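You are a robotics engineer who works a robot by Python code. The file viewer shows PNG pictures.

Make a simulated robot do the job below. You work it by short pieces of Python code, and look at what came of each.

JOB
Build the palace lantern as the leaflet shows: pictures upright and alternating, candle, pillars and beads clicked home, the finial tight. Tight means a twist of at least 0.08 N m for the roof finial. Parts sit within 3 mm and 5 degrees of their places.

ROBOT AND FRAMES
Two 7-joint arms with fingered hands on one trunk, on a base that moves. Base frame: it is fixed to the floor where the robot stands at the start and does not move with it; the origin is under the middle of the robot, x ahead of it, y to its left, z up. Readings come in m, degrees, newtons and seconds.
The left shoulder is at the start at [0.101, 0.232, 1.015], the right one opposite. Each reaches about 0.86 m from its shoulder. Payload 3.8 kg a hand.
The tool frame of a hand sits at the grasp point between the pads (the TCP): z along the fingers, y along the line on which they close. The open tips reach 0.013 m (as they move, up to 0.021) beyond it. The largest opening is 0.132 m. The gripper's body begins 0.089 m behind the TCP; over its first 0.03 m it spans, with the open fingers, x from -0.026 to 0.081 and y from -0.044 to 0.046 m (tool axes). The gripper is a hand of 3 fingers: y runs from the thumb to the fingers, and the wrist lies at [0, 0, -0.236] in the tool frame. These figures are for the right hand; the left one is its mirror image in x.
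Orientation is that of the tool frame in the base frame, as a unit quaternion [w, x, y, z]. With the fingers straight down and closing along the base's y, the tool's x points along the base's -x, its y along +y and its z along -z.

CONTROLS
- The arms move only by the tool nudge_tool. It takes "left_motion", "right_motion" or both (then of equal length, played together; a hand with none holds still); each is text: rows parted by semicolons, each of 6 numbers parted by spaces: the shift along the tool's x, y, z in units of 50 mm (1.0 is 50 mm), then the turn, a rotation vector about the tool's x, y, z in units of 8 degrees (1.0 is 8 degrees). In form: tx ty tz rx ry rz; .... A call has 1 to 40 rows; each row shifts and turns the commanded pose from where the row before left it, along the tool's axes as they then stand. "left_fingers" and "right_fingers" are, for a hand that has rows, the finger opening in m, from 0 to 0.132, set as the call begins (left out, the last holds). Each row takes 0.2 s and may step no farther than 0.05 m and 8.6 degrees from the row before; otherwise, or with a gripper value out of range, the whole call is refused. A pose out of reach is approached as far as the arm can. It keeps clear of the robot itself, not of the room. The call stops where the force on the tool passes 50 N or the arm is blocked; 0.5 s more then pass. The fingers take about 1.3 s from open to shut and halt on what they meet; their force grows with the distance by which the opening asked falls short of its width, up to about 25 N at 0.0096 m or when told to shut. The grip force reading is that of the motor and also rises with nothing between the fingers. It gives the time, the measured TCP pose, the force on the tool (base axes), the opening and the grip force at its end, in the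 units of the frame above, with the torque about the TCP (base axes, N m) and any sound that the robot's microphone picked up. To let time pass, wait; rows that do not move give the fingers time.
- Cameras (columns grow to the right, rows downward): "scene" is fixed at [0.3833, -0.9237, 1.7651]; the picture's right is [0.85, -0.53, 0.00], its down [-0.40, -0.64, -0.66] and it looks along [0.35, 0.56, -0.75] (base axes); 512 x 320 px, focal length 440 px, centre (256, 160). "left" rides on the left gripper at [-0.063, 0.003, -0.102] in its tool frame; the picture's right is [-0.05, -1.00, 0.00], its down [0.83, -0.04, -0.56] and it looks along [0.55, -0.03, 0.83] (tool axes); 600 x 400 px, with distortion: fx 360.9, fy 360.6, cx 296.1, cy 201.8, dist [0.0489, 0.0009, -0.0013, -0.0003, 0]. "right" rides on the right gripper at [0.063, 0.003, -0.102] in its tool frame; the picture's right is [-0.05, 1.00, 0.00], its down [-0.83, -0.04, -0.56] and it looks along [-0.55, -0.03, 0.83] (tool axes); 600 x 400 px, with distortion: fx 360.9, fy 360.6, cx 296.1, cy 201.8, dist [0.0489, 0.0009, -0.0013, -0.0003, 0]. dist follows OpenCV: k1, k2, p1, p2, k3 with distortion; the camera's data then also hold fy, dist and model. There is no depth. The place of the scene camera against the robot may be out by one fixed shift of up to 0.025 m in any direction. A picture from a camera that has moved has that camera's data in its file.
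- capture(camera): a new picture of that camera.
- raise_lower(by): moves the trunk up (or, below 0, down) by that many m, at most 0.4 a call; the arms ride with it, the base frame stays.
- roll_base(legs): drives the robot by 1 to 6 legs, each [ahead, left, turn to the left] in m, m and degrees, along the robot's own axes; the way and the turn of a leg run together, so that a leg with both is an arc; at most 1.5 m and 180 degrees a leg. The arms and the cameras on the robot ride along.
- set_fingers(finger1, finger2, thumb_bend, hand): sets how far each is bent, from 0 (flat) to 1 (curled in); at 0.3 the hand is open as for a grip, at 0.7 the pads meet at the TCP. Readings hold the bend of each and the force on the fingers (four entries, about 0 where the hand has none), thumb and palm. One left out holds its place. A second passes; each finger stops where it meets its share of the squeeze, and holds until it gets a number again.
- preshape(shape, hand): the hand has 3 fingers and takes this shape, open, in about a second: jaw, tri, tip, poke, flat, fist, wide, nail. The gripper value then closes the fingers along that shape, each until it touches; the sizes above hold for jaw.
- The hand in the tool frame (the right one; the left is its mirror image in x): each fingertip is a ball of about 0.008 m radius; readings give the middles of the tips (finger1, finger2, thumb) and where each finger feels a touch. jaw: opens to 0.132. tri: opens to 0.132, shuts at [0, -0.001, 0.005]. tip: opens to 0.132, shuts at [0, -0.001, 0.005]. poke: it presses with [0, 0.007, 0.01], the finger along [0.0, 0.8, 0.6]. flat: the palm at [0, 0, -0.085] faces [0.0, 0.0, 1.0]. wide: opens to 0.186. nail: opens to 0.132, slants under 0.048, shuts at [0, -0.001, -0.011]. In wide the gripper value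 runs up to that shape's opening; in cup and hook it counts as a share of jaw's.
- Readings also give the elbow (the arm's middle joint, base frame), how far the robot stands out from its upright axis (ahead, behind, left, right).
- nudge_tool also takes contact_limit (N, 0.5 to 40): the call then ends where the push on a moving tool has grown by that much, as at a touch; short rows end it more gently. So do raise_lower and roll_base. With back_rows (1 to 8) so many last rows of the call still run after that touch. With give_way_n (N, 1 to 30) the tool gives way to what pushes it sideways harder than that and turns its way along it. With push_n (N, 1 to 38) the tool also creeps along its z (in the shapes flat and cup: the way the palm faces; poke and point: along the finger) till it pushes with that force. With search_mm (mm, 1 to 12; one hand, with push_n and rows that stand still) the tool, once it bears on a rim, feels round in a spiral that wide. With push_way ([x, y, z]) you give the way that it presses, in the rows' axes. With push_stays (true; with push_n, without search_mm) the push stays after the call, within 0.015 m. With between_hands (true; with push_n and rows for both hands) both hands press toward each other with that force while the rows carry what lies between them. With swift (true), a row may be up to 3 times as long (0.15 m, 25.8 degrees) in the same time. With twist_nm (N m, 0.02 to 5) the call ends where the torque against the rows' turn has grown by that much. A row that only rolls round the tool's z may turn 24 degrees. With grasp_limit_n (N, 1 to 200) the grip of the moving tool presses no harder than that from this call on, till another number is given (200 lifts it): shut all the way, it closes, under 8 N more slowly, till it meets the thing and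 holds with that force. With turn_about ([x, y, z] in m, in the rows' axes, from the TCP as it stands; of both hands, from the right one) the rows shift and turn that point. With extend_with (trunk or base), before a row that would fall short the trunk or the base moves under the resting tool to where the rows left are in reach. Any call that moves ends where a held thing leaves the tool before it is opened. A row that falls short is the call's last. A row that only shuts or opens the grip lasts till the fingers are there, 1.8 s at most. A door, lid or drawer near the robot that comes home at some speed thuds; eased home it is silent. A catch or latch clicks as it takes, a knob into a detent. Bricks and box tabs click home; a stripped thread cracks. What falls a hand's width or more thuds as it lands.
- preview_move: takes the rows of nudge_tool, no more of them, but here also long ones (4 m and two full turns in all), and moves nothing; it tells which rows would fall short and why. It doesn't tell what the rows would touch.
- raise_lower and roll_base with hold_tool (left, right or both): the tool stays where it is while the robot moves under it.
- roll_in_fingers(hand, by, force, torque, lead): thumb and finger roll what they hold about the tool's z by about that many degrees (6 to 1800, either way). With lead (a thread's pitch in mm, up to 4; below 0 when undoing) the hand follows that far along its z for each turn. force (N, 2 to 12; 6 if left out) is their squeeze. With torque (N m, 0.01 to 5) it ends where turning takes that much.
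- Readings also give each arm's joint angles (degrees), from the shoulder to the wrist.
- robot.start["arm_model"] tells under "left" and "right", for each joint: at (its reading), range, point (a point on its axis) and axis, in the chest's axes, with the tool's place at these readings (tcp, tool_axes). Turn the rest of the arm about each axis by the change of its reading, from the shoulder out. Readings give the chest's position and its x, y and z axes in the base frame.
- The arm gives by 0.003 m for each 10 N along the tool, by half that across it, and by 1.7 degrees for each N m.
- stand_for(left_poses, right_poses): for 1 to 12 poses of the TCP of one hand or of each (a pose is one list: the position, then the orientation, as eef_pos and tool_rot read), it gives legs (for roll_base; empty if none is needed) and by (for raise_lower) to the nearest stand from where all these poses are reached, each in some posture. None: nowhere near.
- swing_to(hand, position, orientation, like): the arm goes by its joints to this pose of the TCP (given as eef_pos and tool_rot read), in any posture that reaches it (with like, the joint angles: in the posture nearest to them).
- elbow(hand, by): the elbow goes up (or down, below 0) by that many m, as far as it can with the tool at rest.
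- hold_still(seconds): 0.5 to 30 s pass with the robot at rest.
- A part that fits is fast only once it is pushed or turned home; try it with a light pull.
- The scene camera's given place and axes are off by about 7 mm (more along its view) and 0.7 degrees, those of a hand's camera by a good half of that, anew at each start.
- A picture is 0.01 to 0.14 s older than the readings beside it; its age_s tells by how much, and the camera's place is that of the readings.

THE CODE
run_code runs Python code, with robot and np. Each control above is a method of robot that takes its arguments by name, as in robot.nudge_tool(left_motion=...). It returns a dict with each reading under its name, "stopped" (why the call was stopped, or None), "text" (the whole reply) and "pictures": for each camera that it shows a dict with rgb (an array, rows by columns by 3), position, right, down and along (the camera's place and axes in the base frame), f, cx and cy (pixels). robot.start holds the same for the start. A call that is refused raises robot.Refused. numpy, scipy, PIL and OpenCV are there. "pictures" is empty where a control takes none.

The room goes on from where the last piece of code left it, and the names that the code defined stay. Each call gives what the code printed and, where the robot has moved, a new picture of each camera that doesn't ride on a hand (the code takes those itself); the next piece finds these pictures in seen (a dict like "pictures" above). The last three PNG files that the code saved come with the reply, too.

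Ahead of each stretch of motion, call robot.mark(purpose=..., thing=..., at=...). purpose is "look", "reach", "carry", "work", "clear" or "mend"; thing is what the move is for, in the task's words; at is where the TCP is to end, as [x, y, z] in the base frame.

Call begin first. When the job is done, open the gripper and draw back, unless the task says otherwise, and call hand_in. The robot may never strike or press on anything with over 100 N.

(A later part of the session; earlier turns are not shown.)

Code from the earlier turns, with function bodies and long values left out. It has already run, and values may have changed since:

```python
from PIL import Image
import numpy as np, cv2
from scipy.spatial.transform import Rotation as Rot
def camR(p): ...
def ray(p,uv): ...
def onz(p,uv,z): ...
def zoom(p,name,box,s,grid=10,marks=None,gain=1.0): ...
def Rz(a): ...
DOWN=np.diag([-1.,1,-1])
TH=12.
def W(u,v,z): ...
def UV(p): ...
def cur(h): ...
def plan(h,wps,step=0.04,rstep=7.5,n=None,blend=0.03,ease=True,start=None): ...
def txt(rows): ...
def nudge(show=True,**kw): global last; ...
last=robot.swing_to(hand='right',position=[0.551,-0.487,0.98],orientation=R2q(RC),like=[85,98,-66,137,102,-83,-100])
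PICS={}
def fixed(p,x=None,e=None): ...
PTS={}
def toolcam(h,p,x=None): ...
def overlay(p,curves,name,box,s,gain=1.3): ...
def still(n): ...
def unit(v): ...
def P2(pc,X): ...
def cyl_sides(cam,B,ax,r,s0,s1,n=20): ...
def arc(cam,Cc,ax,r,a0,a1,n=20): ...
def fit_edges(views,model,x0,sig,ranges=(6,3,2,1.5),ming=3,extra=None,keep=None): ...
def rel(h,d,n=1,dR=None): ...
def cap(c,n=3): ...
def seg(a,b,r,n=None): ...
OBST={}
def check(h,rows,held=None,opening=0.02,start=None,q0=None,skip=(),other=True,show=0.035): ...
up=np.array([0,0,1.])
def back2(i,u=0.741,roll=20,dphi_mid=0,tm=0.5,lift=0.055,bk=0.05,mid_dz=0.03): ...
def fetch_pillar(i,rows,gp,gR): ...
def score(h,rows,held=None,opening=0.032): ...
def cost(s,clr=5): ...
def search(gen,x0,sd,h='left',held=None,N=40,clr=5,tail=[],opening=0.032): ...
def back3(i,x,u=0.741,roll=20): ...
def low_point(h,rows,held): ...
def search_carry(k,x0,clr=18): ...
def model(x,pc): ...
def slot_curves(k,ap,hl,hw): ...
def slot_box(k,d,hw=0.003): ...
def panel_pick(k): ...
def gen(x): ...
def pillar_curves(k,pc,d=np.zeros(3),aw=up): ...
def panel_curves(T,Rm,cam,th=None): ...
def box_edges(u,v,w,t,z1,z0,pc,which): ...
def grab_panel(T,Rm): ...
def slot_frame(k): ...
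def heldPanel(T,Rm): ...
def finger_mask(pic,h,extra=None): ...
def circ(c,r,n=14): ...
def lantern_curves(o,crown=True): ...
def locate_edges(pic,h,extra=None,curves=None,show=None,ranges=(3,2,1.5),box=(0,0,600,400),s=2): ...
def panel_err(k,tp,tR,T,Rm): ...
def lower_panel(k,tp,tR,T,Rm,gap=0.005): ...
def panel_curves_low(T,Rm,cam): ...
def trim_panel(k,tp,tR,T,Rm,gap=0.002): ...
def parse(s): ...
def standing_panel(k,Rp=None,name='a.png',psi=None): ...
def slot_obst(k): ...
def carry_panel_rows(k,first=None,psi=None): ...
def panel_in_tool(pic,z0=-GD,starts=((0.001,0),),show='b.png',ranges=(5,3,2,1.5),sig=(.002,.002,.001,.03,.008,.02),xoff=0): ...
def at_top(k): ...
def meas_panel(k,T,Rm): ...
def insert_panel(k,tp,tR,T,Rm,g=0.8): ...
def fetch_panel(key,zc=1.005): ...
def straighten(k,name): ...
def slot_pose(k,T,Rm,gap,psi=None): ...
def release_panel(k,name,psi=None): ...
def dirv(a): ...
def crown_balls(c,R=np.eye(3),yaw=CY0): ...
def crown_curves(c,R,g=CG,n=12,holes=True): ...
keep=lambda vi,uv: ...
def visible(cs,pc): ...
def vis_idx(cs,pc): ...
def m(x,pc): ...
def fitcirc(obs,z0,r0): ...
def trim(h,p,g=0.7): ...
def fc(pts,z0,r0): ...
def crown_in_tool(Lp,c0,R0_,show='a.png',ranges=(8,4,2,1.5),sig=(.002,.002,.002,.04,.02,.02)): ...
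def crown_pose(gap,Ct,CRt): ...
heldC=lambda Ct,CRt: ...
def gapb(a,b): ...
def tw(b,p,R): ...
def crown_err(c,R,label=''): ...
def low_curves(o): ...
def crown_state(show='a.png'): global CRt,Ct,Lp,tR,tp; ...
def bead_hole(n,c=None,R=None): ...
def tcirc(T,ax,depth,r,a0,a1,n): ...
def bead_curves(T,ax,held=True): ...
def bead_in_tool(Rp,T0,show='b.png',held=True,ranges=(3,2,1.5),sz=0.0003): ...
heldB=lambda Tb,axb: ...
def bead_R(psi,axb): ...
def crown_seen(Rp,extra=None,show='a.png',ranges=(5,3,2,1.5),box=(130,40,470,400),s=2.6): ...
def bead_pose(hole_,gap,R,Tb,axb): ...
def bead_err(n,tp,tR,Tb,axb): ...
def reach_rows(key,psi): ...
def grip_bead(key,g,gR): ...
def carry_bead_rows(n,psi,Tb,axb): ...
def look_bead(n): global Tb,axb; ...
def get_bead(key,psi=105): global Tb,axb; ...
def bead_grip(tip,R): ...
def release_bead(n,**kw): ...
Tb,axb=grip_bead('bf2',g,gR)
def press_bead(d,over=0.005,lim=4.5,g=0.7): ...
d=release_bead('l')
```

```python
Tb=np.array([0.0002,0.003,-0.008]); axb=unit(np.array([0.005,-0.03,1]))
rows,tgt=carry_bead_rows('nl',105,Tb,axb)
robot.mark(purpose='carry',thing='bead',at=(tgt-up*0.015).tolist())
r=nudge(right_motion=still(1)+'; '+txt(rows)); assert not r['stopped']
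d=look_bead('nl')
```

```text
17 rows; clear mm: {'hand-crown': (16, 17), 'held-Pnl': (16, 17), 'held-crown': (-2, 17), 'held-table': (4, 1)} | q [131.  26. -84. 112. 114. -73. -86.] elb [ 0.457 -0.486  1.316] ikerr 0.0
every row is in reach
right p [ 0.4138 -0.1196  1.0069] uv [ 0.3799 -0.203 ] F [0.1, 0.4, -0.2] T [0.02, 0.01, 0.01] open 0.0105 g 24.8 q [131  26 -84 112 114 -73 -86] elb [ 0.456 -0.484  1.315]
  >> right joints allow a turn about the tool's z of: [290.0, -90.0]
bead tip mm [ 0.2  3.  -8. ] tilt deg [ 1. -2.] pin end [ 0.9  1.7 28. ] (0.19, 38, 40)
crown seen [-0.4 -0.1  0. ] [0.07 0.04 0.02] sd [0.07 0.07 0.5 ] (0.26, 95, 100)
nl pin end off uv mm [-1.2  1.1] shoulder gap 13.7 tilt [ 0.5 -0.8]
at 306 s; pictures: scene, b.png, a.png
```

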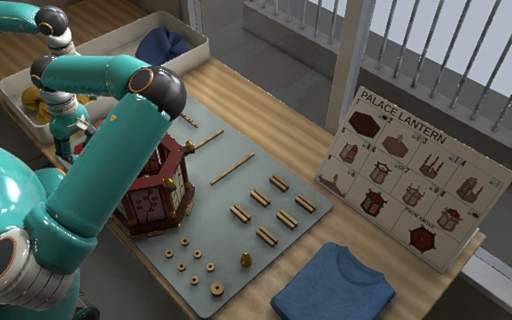

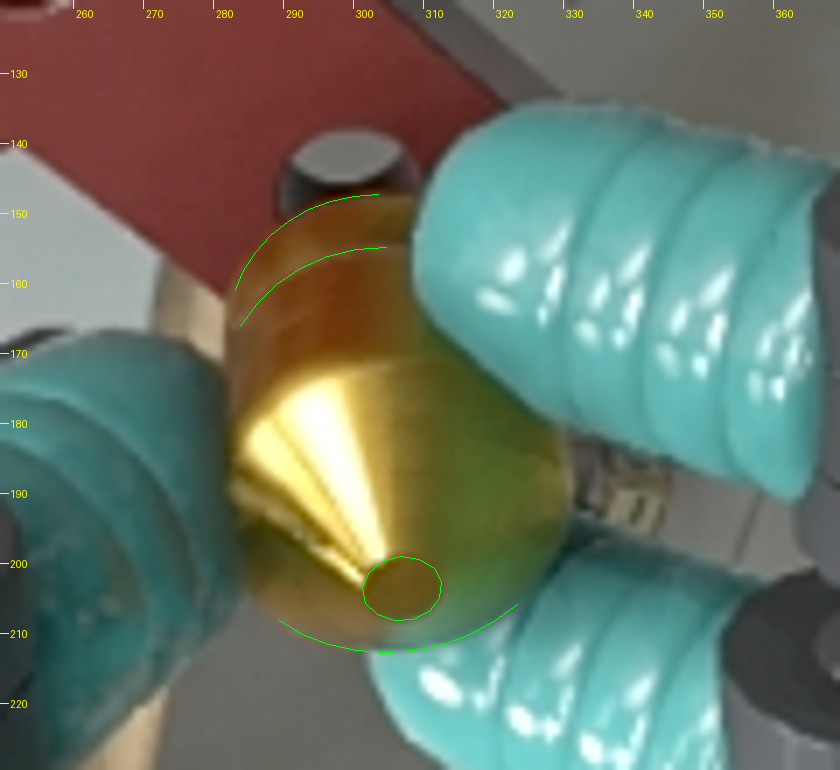

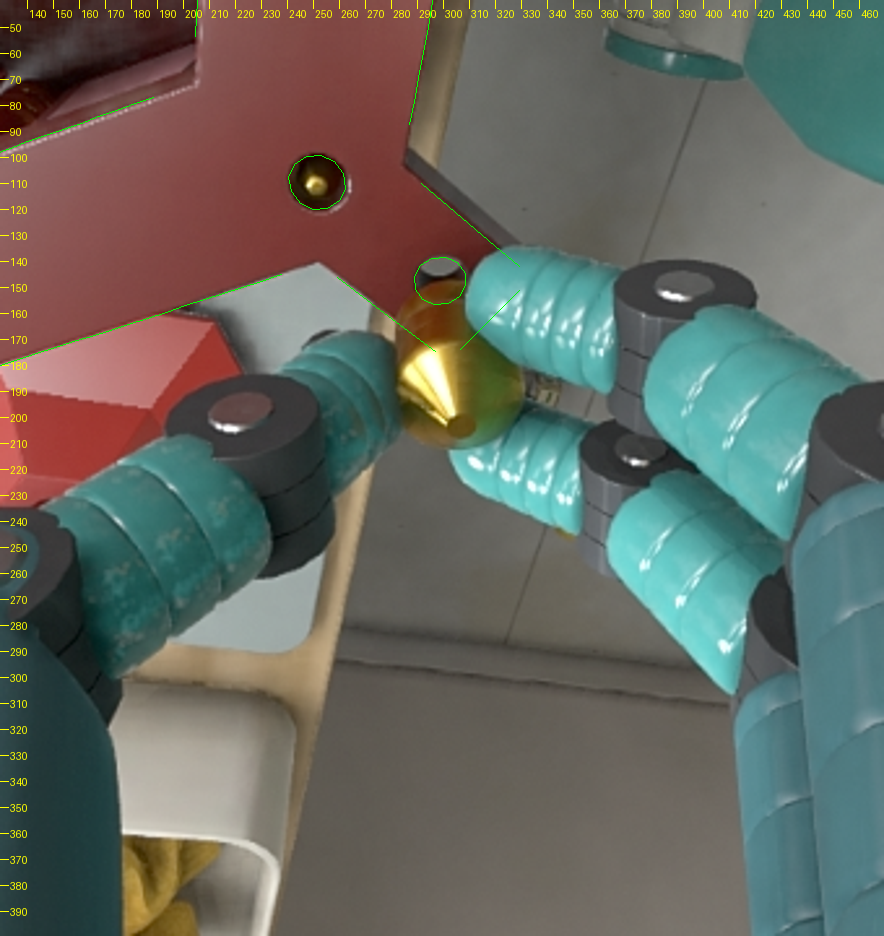

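```python
r=press_bead(d,g=0.55)
d=look_bead('nl')
```

```text
STOPPED stopped in row 13 (right hand): the force on the tool changed by as much as was asked; the commanded pose now lies on the row's line, as far along as the tool got
right p [ 0.4153 -0.1218  0.9916] uv [ 0.3809 -0.2055] F [-0.5, 0.3, 1.7] T [0.0, 0.03, 0.02] open 0.0112 g 24.9 q [129  25 -86 112 112 -72 -86] elb [ 0.458 -0.483  1.309]
  >> right joints allow a turn about the tool's z of: [290.0, -90.0] | heard: snap | stopped in row 13 (right hand): the force on the tool changed by as much as was asked; the commanded pose now lies on the row's line, as far along as the tool got
bead tip mm [ 0.3  2.9 -8.1] tilt deg [ 0.7 -2.3] pin end [ 0.7  1.5 27.9] (0.21, 37, 40)
crown seen [1.1 0.6 0.1] [-0.27  0.25  0.05] sd [0.14 0.06 0.51] (0.35, 86, 95)
nl pin end off uv mm [0.2 0.5] shoulder gap -1.5 tilt [ 0.9 -0.1]
at 309 s; pictures: scene, b.png, a.png
```

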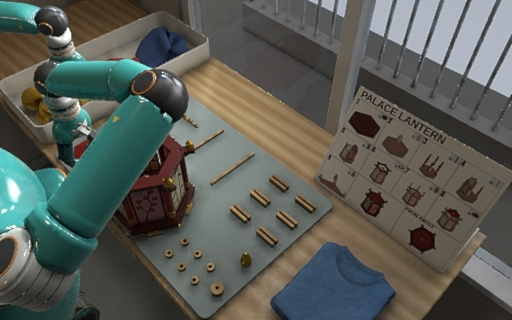

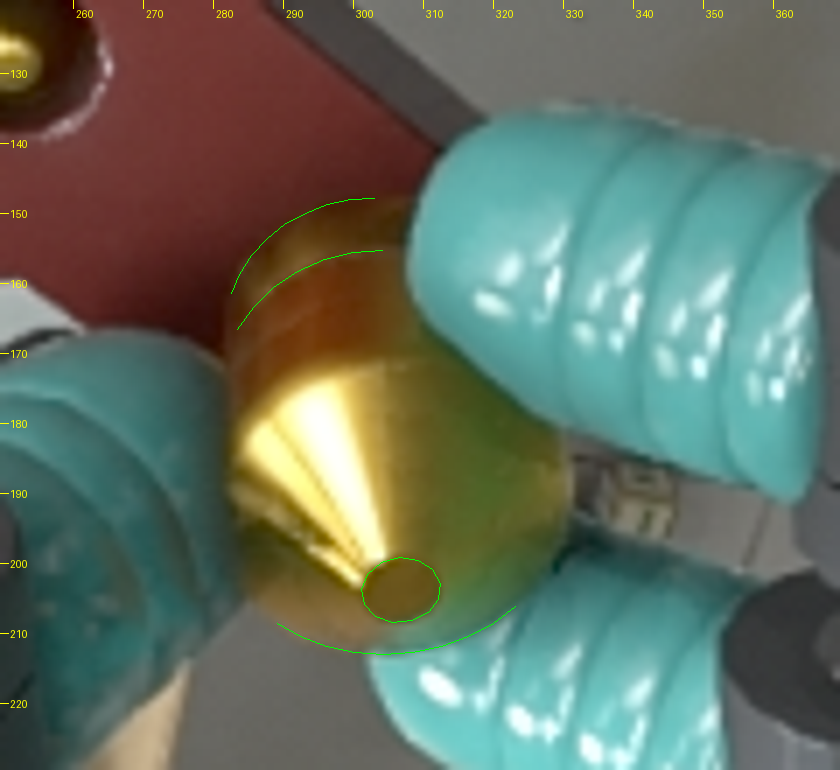

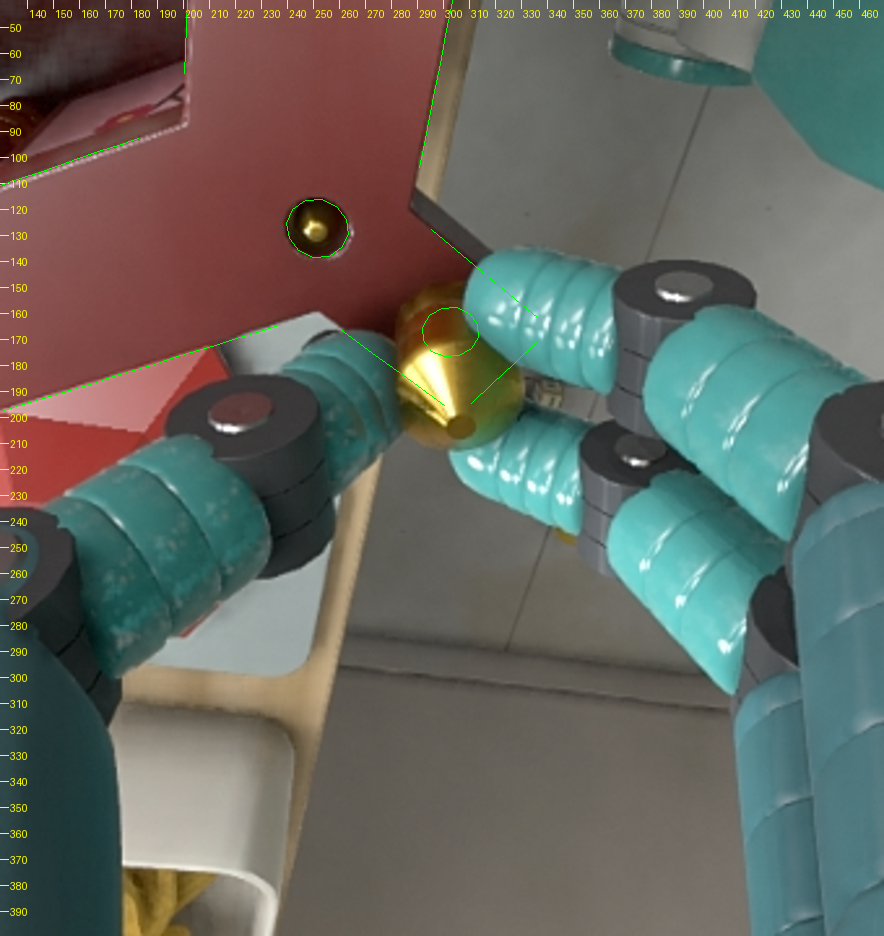

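```python
d=release_bead('nl')
RG=dict(r1=0.088,h1=0.0,r2=0.048,h2=0.018,r3=0.025,h3=0.04,rn=0.014,h4=0.056,rs=0.003,h5=0.072)
def roof_curves(c,R,o,g=RG,parts='123nsr'):
    """c: centre of the rim's top edge; R: x toward a corner, z up"""
    L=np.linspace; cs=[]; ax=R[:,2]; V=lambda r,h,i: c+R@(dirv(60*i)*r+up*h)
    for i in range(6):
        for nm,r,h,n in (('1',g['r1'],0,12),('2',g['r2'],g['h2'],6),('3',g['r3'],g['h3'],4)):
            if nm in parts: a,b=V(r,h,i),V(r,h,i+1); cs.append(L(a*.88+b*.12,a*.12+b*.88,n))
        if 'r' in parts:
            a,b=V(g['r1'],0,i),V(g['r2'],g['h2'],i); cs.append(L(a*.85+b*.15,a*.15+b*.85,5))
    if 'n' in parts: cs+=[arc(o,c+ax*g['h4'],ax,g['rn'],95,265,10),arc(o,c+ax*g['h3'],ax,g['rn'],-75,75,8)]+cyl_sides(o,c,ax,g['rn'],g['h3']+0.002,g['h4']-0.002,4)
    if 's' in parts: cs+=cyl_sides(o,c,ax,g['rs'],g['h4']+0.003,g['h5']-0.003,4)+[arc(o,c+ax*g['h5'],ax,g['rs'],120,240,4)]
    return cs
pcs=[fixed(PICS[n]) for n in ('L41','R42','L21','L3')]
px=lambda *a:[(np.array(p)/2.2-0.5) for p in a]
rim=[onz(pcs[0],p,0.803) for p in px((692,4),(916,173),(661,487),(468,386),(445,147))]; print([UV(p).round(4) for p in rim])
c0=(rim[0]+rim[2])/2; print(UV(c0),np.linalg.norm(rim[0]-rim[2])/2)
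ray0=lambda p:ray(pcs[0],p)
def hgt(p):
    zs=np.linspace(0.8,0.9,201); e=[np.linalg.norm((onz(pcs[0],p,z)-c0)[:2]) for z in zs]; return zs[np.argmin(e)],min(e)
print('neck top',hgt(px((677,357))[0]),'stud',hgt(px((678,381))[0]),'mid',hgt(px((674,305))[0]),'flat',hgt(px((676,331))[0]))
```

```text
release: [] 0.0282
bead tip mm [ 0.2  2.9 -8.2] tilt deg [ 0.4 -0.5] pin end [ 0.5  2.6 27.8] (0.24, 43, 48)
crown seen [1.2 0.7 0.1] [-0.29  0.26  0.01] sd [0.14 0.05 0.51] (0.32, 85, 93)
nl pin end off uv mm [-0.8  0.5] shoulder gap -1.7 tilt [-0.9 -0.2]
[array([0.5184, 0.0544, 0.803 ]), array([ 0.5629, -0.0223,  0.803 ]), array([ 0.4313, -0.0986,  0.803 ]), array([ 0.3869, -0.0216,  0.803 ]), array([0.4306, 0.0545, 0.803 ])]
[ 0.4749 -0.0221  0.803 ] 0.08804092105182021
neck top (np.float64(0.8555), np.float64(8.180890597189726e-05)) stud (np.float64(0.8705), np.float64(0.0001448735026067712)) mid (np.float64(0.8165), np.float64(0.0001693067019568489)) flat (np.float64(0.8370000000000001), np.float64(0.0001247774998841287))
at 311 s; pictures: scene, c.png
```

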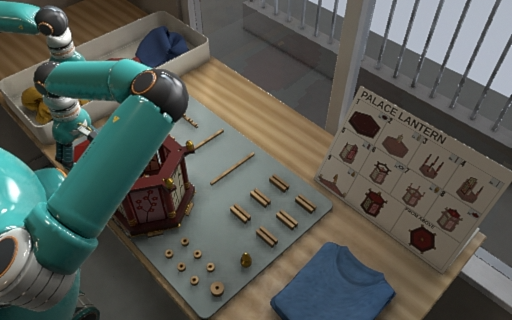

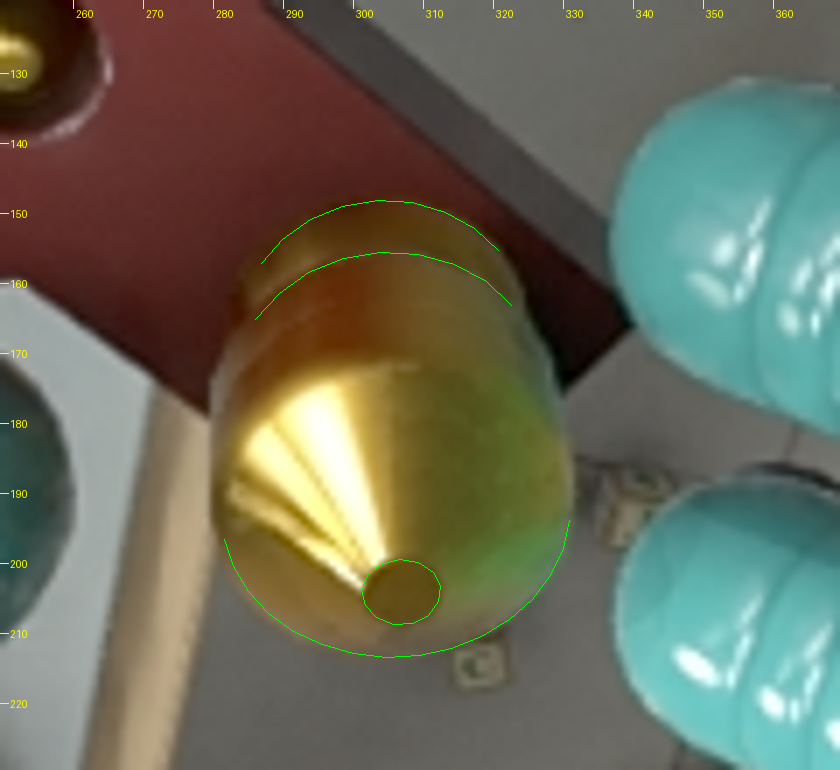

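```python
names=['L41','R42','L21','L3']
def mk(pic,h,op):
    o=last[h+'_opening']; last[h+'_opening']=op; m_=finger_mask(pic,h,np.array([[0,0.002,0.0,0.010],[0,0.002,0.012,0.010]]) if h=='right' else None); last[h+'_opening']=o; return m_
masks=[mk(PICS['L41'],'left',0.05),mk(PICS['R42'],'right',0.01),mk(PICS['L21'],'left',0.1),mk(PICS['L3'],'left',0.132)]
keep=lambda vi,uv: masks[vi][np.clip(uv[:,1],0,399).astype(int),np.clip(uv[:,0],0,599).astype(int)]==0
ks=list(RG); ks.remove('h1')
def unr(x): return np.array(x[:3]),Rz(x[3]),dict(zip(ks,x[4:]))
x0=np.r_[c0,TH+0,[0.088,0.048,0.0135,0.025,0.034,0.014,0.0525,0.003,0.0675]]
x,sd,q=fit_edges(pcs,lambda x,pc:roof_curves(*unr(x)[:2],pc['position'],unr(x)[2]),x0,[.003,.003,.004,1]+[.003]*7+[.0005,.003],ranges=(6,4,3,2,1.5),keep=keep,ming=2)
RC0,RR0,RG=unr(x); print(UV(RC0).round(4),x[3]-TH,{k_:round(v,4) for k_,v in RG.items()},(sd*1000).round(1),q)
im=Image.new('RGB',(1600,1200))
for i,(n,pc) in enumerate(zip(names,pcs)):
    u,v=P2(pc,RC0+up*0.025)[0].astype(int); box=(u-125,v-100,u+125,v+88)
    im.paste(overlay(PICS[n],[(P2(pc,c),(0,255,0)) for c in roof_curves(RC0,RR0,pc['position'],RG)],'a.png',box,3.2,gain=1.5),((i%2)*800,(i//2)*600))
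im.save('a.png')
```

```text
[ 0.4758 -0.0204  0.8044] 0.3903399850142346 {'r1': np.float64(0.0884), 'r2': np.float64(0.0507), 'h2': np.float64(0.0147), 'r3': np.float64(0.0259), 'h3': np.float64(0.0361), 'rn': np.float64(0.0135), 'h4': np.float64(0.0542), 'rs': np.float64(0.0009), 'h5': np.float64(0.0721)} [ 0.1  0.1  0.1 76.   0.1  0.1  0.2  0.1  0.2  0.1  0.3  0.1  0.5] (0.54, 441, 593)
at 311 s; pictures: a.png
```

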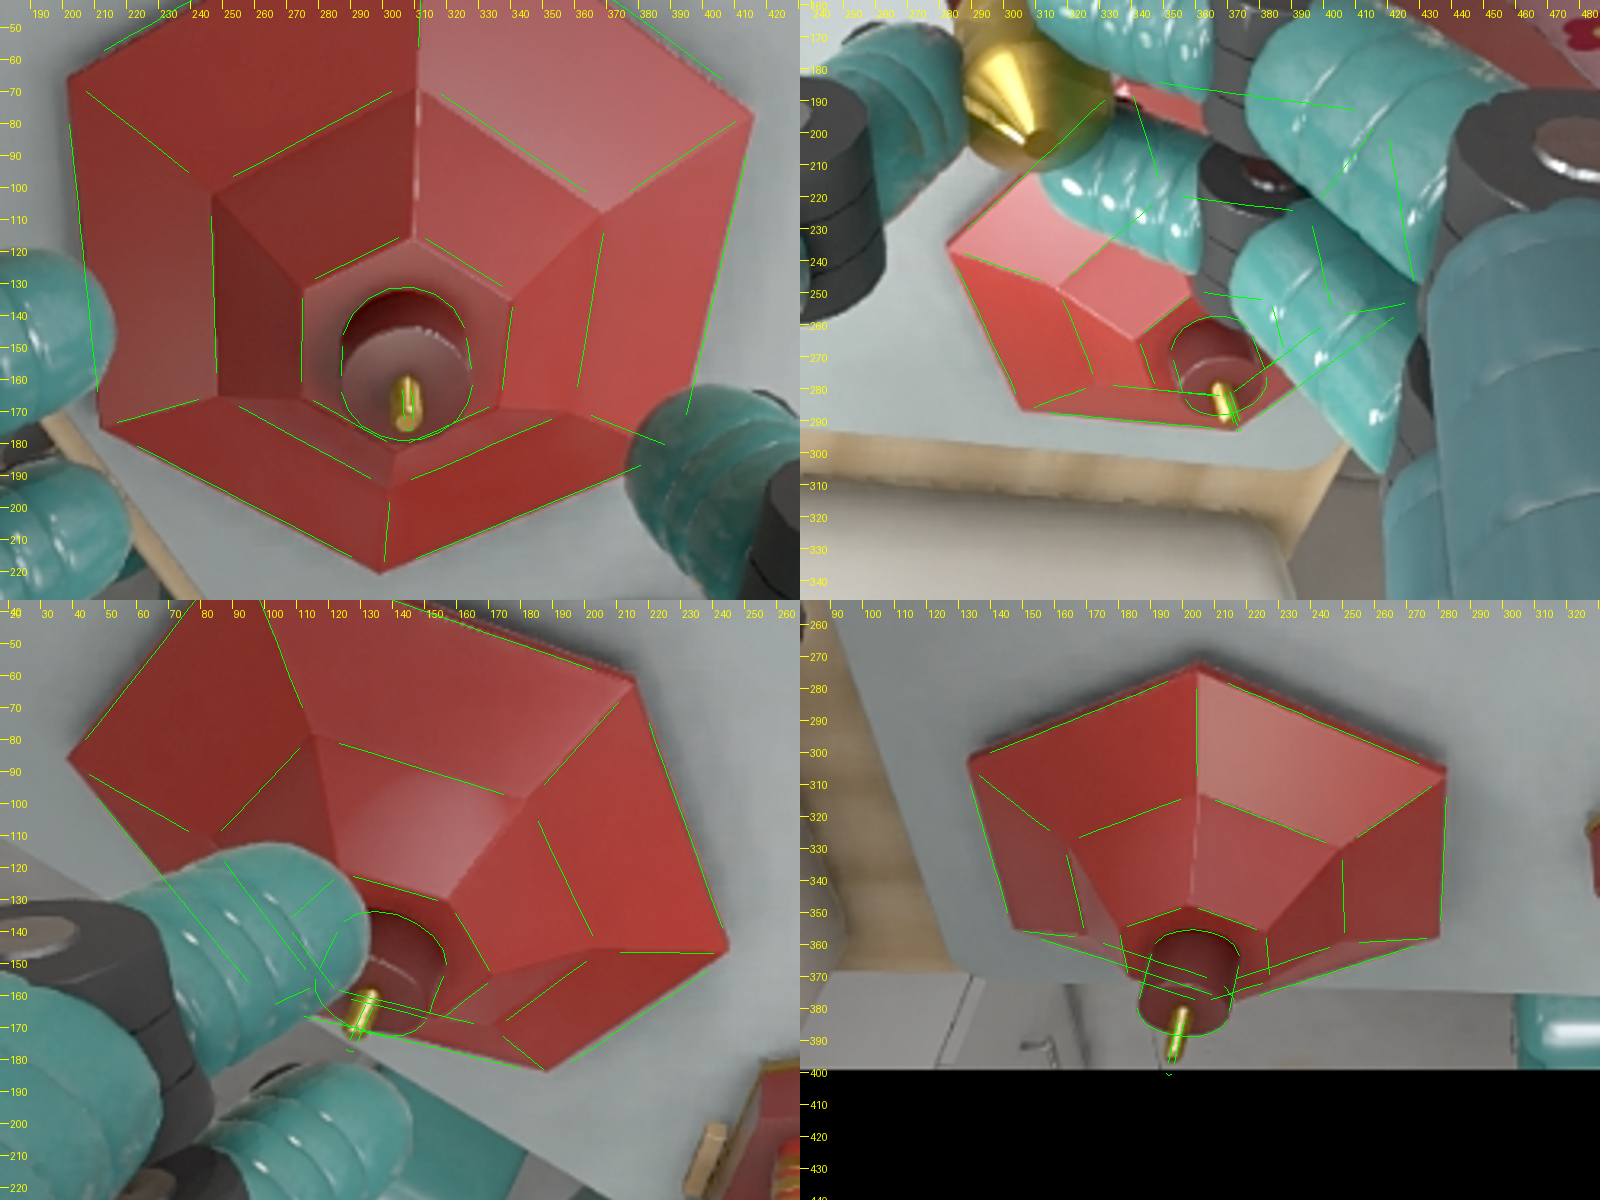

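```python
RG.update(rs=0.003,h5=0.069)
im=Image.new('RGB',(1800,1200)); j=0
for n in PICS:
    if n[0]=='S': continue
    pc=fixed(PICS[n]); X=PTS['fin']-up*0.022; c=(X-pc['position'])@camR(pc)
    if c[2]<0.05: continue
    u,v=P2(pc,X)[0]
    if 0<u<600 and 0<v<400 and np.abs(c[:2]/c[2]).max()<1:
        r_=int(0.04*361/c[2]); print(n,round(u),round(v),round(c[2],3),np.degrees(np.arccos(-unit(X-pc['position'])[2])).round())
        if j<6: im.paste(overlay(PICS[n],[(P2(pc,PTS['fin']),(0,255,0))],'a.png',(int(u)-r_,int(v)-r_,int(u)+r_,int(v)+r_),300/r_,gain=1.4),((j%3)*600,(j//3)*600)); j+=1
im.save('a.png')
S=cap('scene',8); zoom(S,'b.png',(225,240,265,275),20,gain=1.4)
```

```text
R0 250 259 0.53 43.0
R1 375 100 0.399 22.0
R3 174 129 0.288 29.0
R4 119 235 0.182 45.0
L10 417 203 0.346 59.0
R10 226 5 0.24 11.0
L20 426 117 0.5 71.0
L21 460 315 0.624 69.0
at 311 s; pictures: a.png, b.png
```

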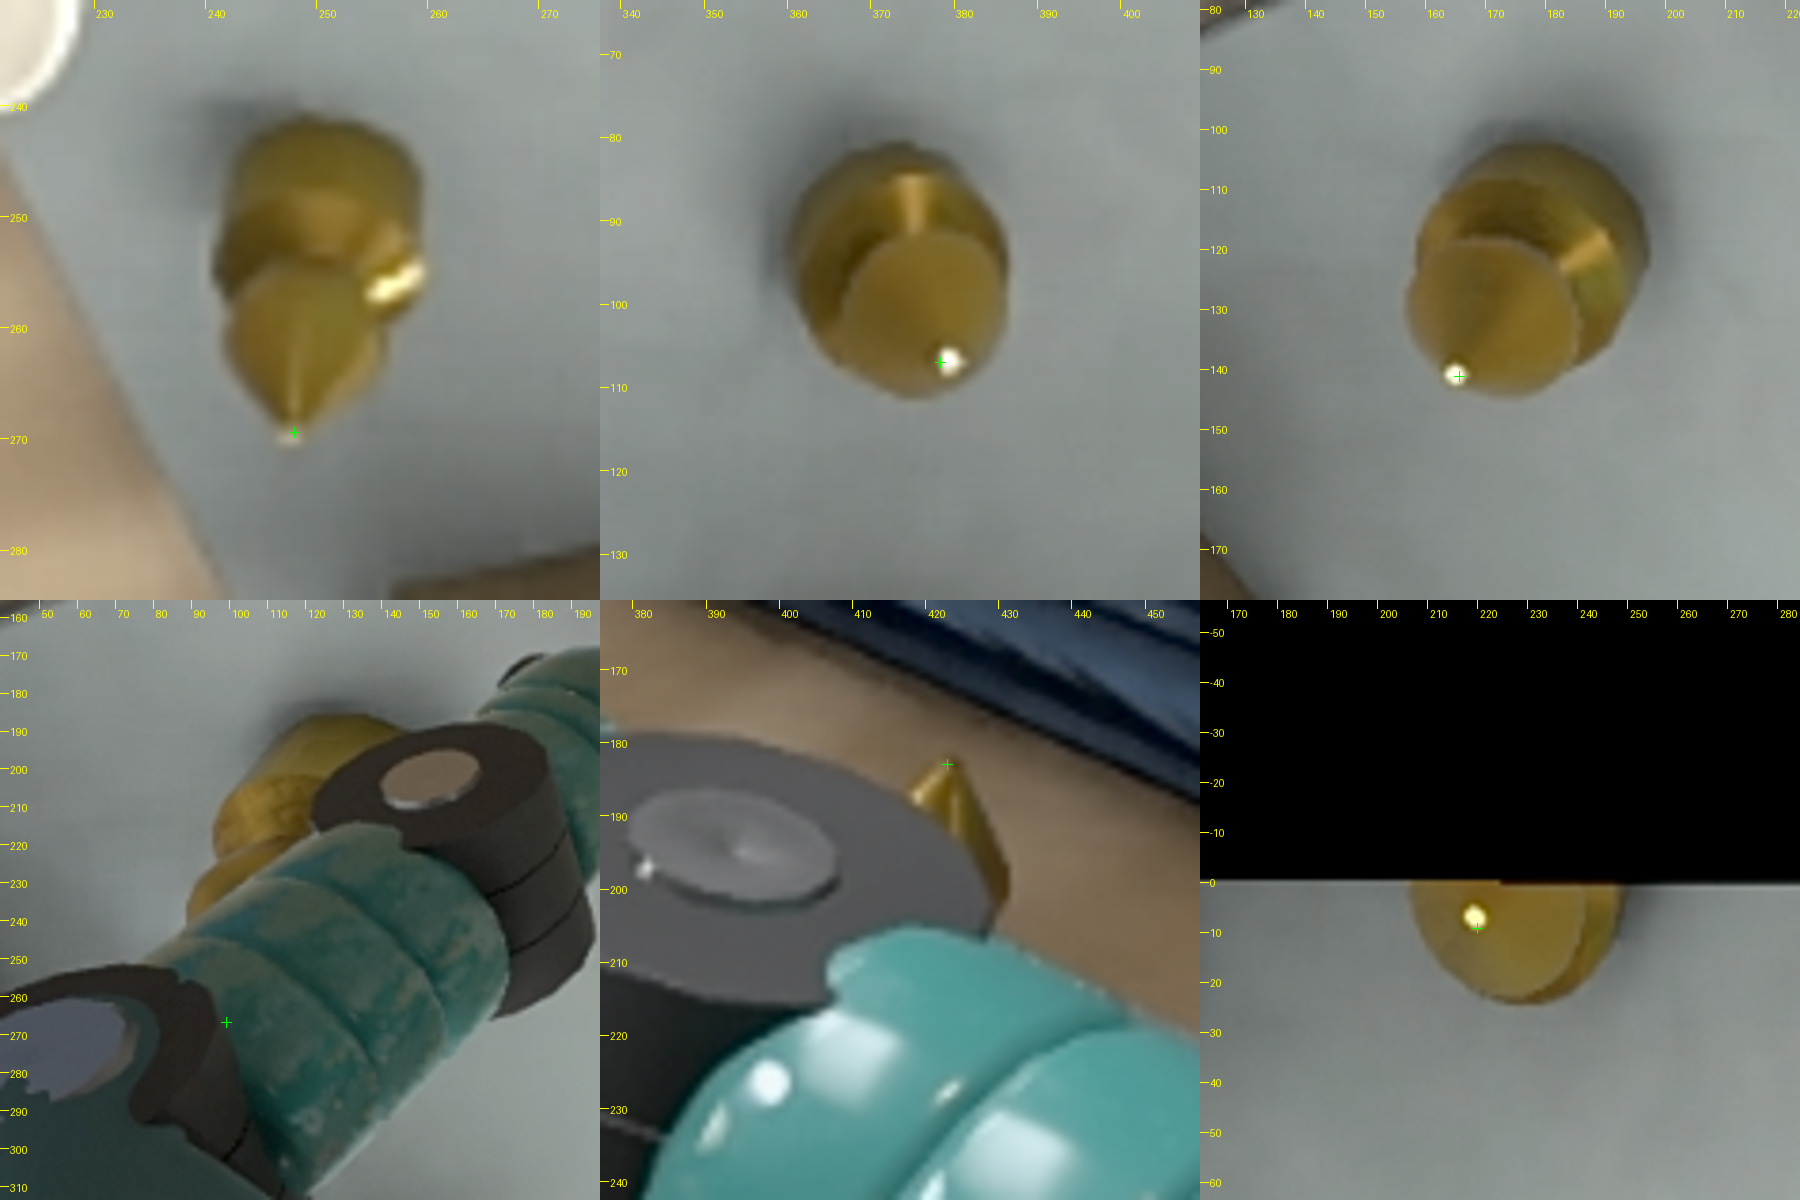

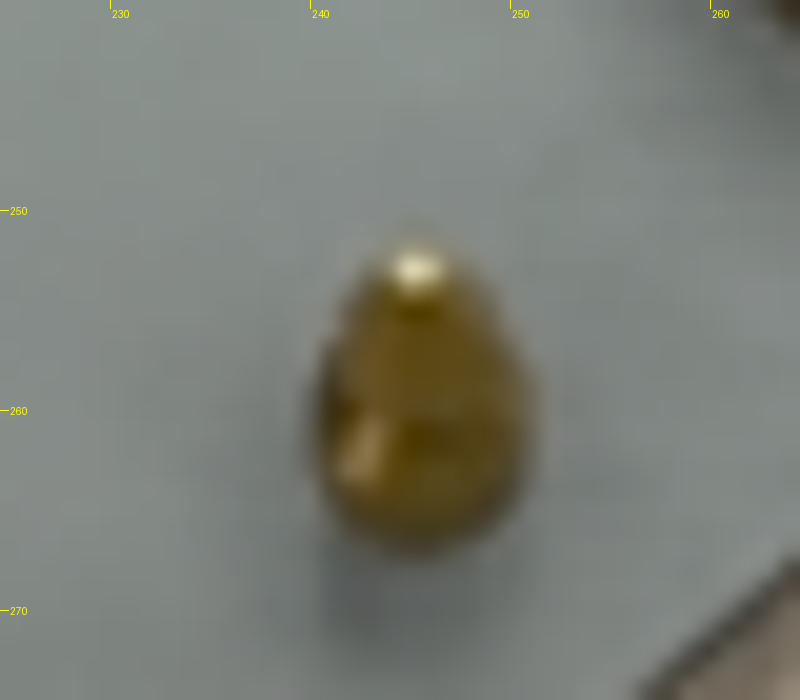

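```python
def roof_balls(c,R):
    o=[seg(c+R[:,2]*0.04,c+R[:,2]*0.046,0.0135),seg(c+R[:,2]*0.055,c+R[:,2]*0.066,0.004)]
    for i in range(6):
        for r,h,b in ((0.083,-0.003,0.005),(0.068,-0.005,0.009),(0.05,0.002,0.012),(0.03,0.02,0.011)):
            o.append(seg(c+R@(dirv(60*i)*r+up*h),c+R@(dirv(60*i+60)*r+up*h),b))
    return np.concatenate(o)
OBST['roof']=roof_balls(RC0,RR0); OBST['fin']=np.r_[seg(PTS['fin']-up*0.04,PTS['fin']-up*0.036,0.014),seg(PTS['fin']-up*0.02,PTS['fin']-up*0.012,0.0105)]
RLg=Rz(TH+60)@DOWN; gL=RC0+up*(RG['h3']+0.0105+0.0045)-RLg[:,1]*0.0025
RRg=Rz(TH+105)@DOWN; gF=np.r_[PTS['fin'][:2],0.7905+0.0105+0.0045]-RRg[:,1]*0.0025
pL,RL=cur('left'); pR,RR=cur('right')
wl=[(gL+W(0.004,0.012,0.075),RLg),(gL+up*0.035,RLg),(gL+up*0.004,RLg)]
wr=[(np.r_[pR[:2],1.04],RR),(W(0.50,-0.48,1.04),RRg),(gF+W(0,0.005,0.12),RRg),(gF+up*0.05,RRg),(gF+up*0.012,RRg)]
rr=plan('right',wr,blend=0.028); rl=plan('left',wl,n=len(rr),blend=0.02)
check('left',rl,opening=0.05,other=False); check('right',rr,opening=0.044,other=False)
print(robot.preview_move(left_motion=txt(rl+rel('left',[0,0,-0.004],1)),right_motion=txt(rr+[np.array([0,0,0.24,0,0,0])]))['text'].split('\n')[0])
```

```text
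17 rows; clear mm: {'hand-roof': (11, 17)} | q [ 68.  82. -62. 129. -98.  79.  33.] elb [0.322 0.226 1.155] ikerr 0.0
17 rows; clear mm: {'hand-Pnl': (18, 1), 'hand-S2': (26, 1), 'hand-fin': (9, 17), 'hand-crown': (10, 1), 'hand-Br': (26, 7), 'hand-Bnr': (30, 5), 'hand-Bnl': (13, 1), 'hand-table': (10, 17)} | q [  93.   77.  -98.  111.   88.  -62. -141.] elb [ 0.372 -0.781  1.197] ikerr 0.0
every row is in reach
at 311 s; pictures: scene
```

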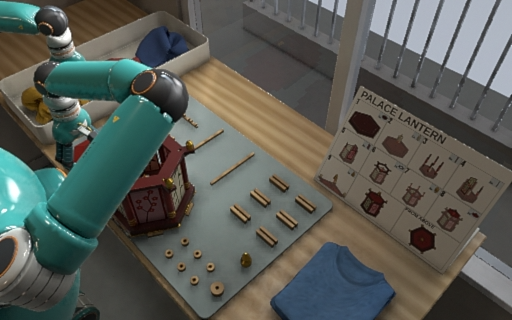

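```python
robot.mark(purpose='reach',thing='roof',at=gL.tolist())
r=nudge(left_motion=txt(rl),right_motion=txt(rr),right_fingers=0.044); assert not r['stopped']
def roof_in_tool(Lp,c0,R0_,show='a.png',ranges=(6,4,2,1.5),sig=(.002,.002,.001,.03,.03,.02),parts='123nr',starts=(0,)):
    tc=toolcam('left',Lp); mask=finger_mask(Lp,'left'); keep=lambda vi,uv: mask[np.clip(uv[:,1],0,399).astype(int),np.clip(uv[:,0],0,599).astype(int)]==0
    piv=c0+R0_[:,2]*0.046
    def un(x):
        Q=Rot.from_rotvec(x[3:]).as_matrix(); return piv+x[:3]+Q@(c0-piv),Q@R0_
    m=lambda x,pc: roof_curves(*un(x),pc['position'],RG,parts)
    res=[fit_edges([tc],m,[0,0,0,a,0,0],sig,ranges=ranges,keep=keep,ming=2) for a in np.radians(starts)]
    x,sd,q=max(res,key=lambda r:r[2][1]-r[2][0]*10); c,R=un(x)
    print('roof change mm',(x[:3]*1000).round(1),'deg',np.degrees(x[3:]).round(2),'sd',np.degrees(sd[3:]).round(2),q,'neck mid',((c+R[:,2]*0.0466)*1000).round(1))
    if show: overlay(Lp,[(P2(tc,c_),(0,255,0)) for c_ in m(x,tc)],show,(0,0,600,400),2.2,gain=1.5)
    return c,R
Lp=cap('left',4); pL,RL=cur('left'); Rt,RRt=roof_in_tool(Lp,RL.T@(RC0-pL),RL.T@RR0)
Rp=cap('right',5); PICS['R50']=Rp; zoom(Rp,'b.png',(220,100,400,260),6)
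```

```text
left p [0.4722 0.0777 0.8583] uv [ 0.478  -0.0222] F [0.5, -0.2, 0.4] T [0.02, -0.03, -0.02] open 0.0503 g 0.0 q [ 67  82 -62 128 -98  80  33] elb [0.32  0.225 1.153]
right p [ 0.6593 -0.4581  0.8169] uv [ 0.5496 -0.5852] F [0.3, 0.6, 0.3] T [0.0, -0.02, 0.02] open 0.0441 g 0.0 q [  92   76  -98  111   88  -62 -141] elb [ 0.371 -0.781  1.195]
  >> left joints allow a turn about the tool's z of: [200.0, -140.0] | right joints allow a turn about the tool's z of: [310.0, -30.0]
roof change mm [-0.2 -0.3 -2.5] deg [-2.74 -0.15  3.77] sd [0.25 0.52 0.49] (0.39, 11, 15) neck mid [-0.6  2.4  4.8]
at 315 s; pictures: scene, a.png, b.png
```

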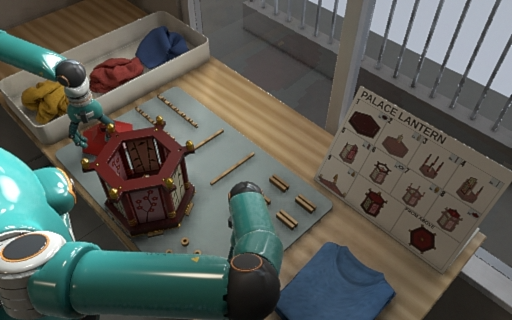

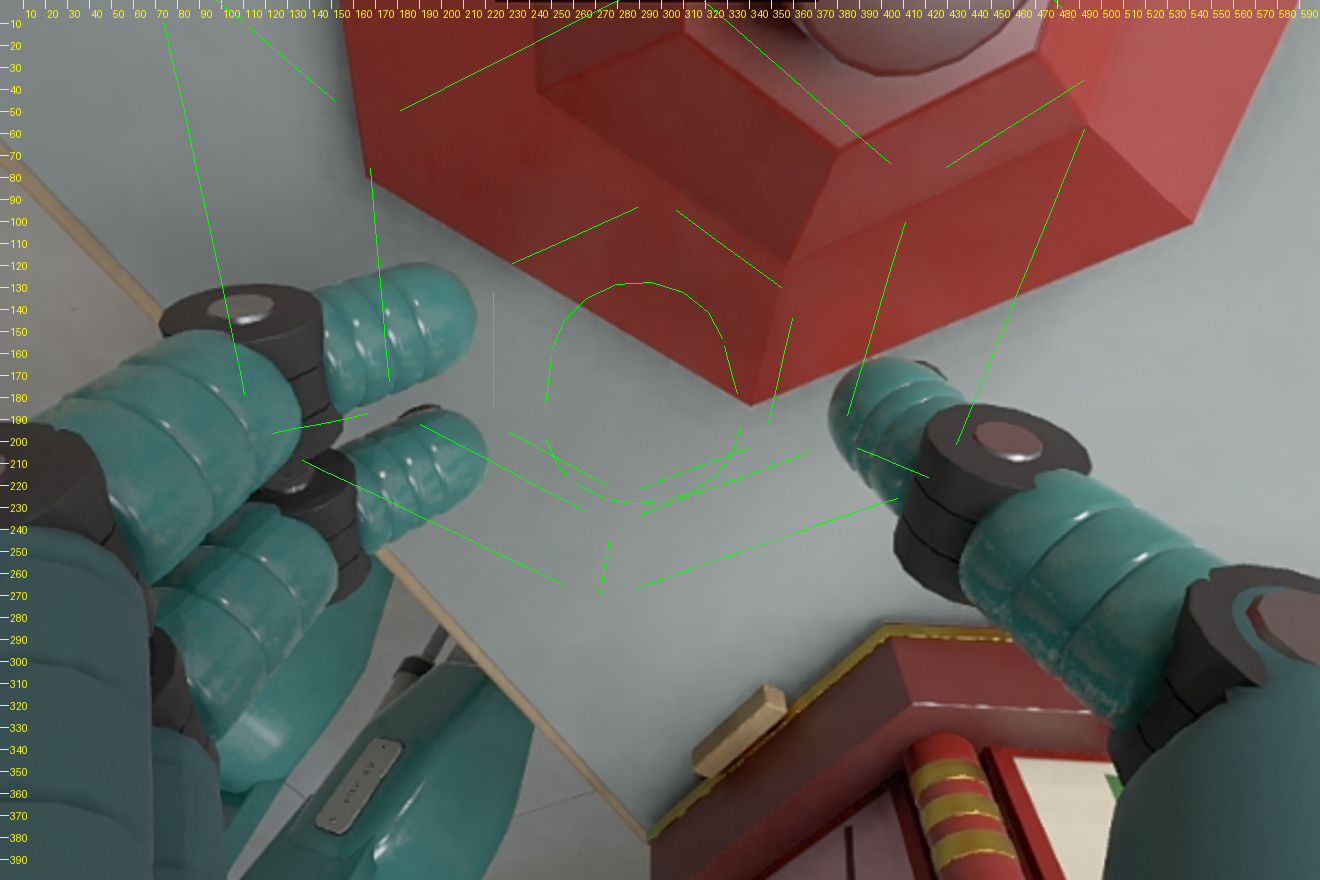

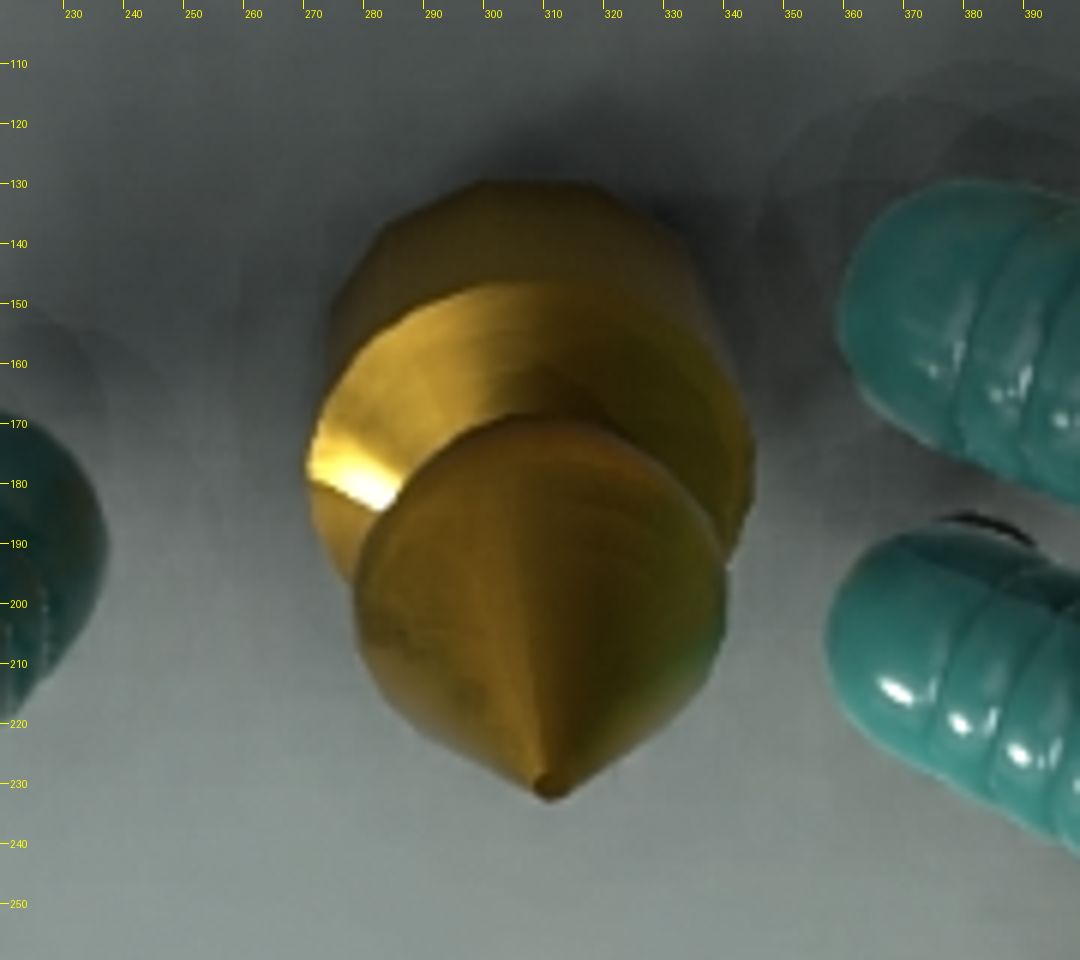

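```python
print(last['text'][-900:])
pcL=fixed(Lp); print(UV(np.array(pcL['position'])))
for p in px((367,178),(751,405),(1193,223)): print(UV(onz(pcL,p,0.8044)).round(4))
for p in px((683,33),(838,150),(1037,52)): print(UV(onz(pcL,p,0.8405)).round(4))
S=cap('scene',8); zoom(S,'a.png',(40,80,200,200),8,gain=1.3)
Lp2=cap('left',3); Image.fromarray(Lp2['rgb']).resize((1200,800),Image.BICUBIC).save('b.png')
```

```text
ight_eef_pos: [0.6593, -0.4581, 0.8169]
right_tool_rot: [-0.001, 0.853, -0.522, 0.0]
right_contact_force: [0.3, 0.6, 0.3]
right_wrist_torque: [0.0, -0.02, 0.02]
right_opening: 0.0441
right_grasp_force: 0.0
right_shape: jaw
right_bend: [0.57, 0.57, 0.56]
right_finger forces: [0.0, 0.0, 0.1, 0.0, 0.1, 0.0]
right_fingertips: [[0.0124, 0.0308, 0.0062], [-0.0124, 0.0303, 0.0051], [0.0002, -0.0312, 0.004]]
right_joint angles: [92.0, 76.3, -97.8, 110.6, 87.6, -61.5, -141.0]
right_elbow: [0.5256, -0.6872, 1.1952]
left joints allow a turn about the tool's z of: [200.0, -140.0]
right joints allow a turn about the tool's z of: [310.0, -30.0]
trunk travel left (down, up): [-0.452, 0.03]
robot x, y, heading: [0.1747, -0.2653, 12.2]
stands out: [0.503, 0.28, 0.589, 0.564]
chest position: [0.1824, -0.2631, 1.1579]
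chest axes: [[0.9464, 0.2027, -0.2514], [-0.2094, 0.9778, 0.0], [0.2459, 0.0527, 0.9679]]
[0.5012 0.0313 0.9543]
[0.4351 0.0184 0.8044]
[ 0.4791 -0.0584  0.8044]
[ 0.5679 -0.0593  0.8044]
[0.4981 0.0177 0.8405]
[ 0.5109 -0.0047  0.8405]
[ 0.5371 -0.0051  0.8405]
at 315 s; pictures: a.png, b.png
```

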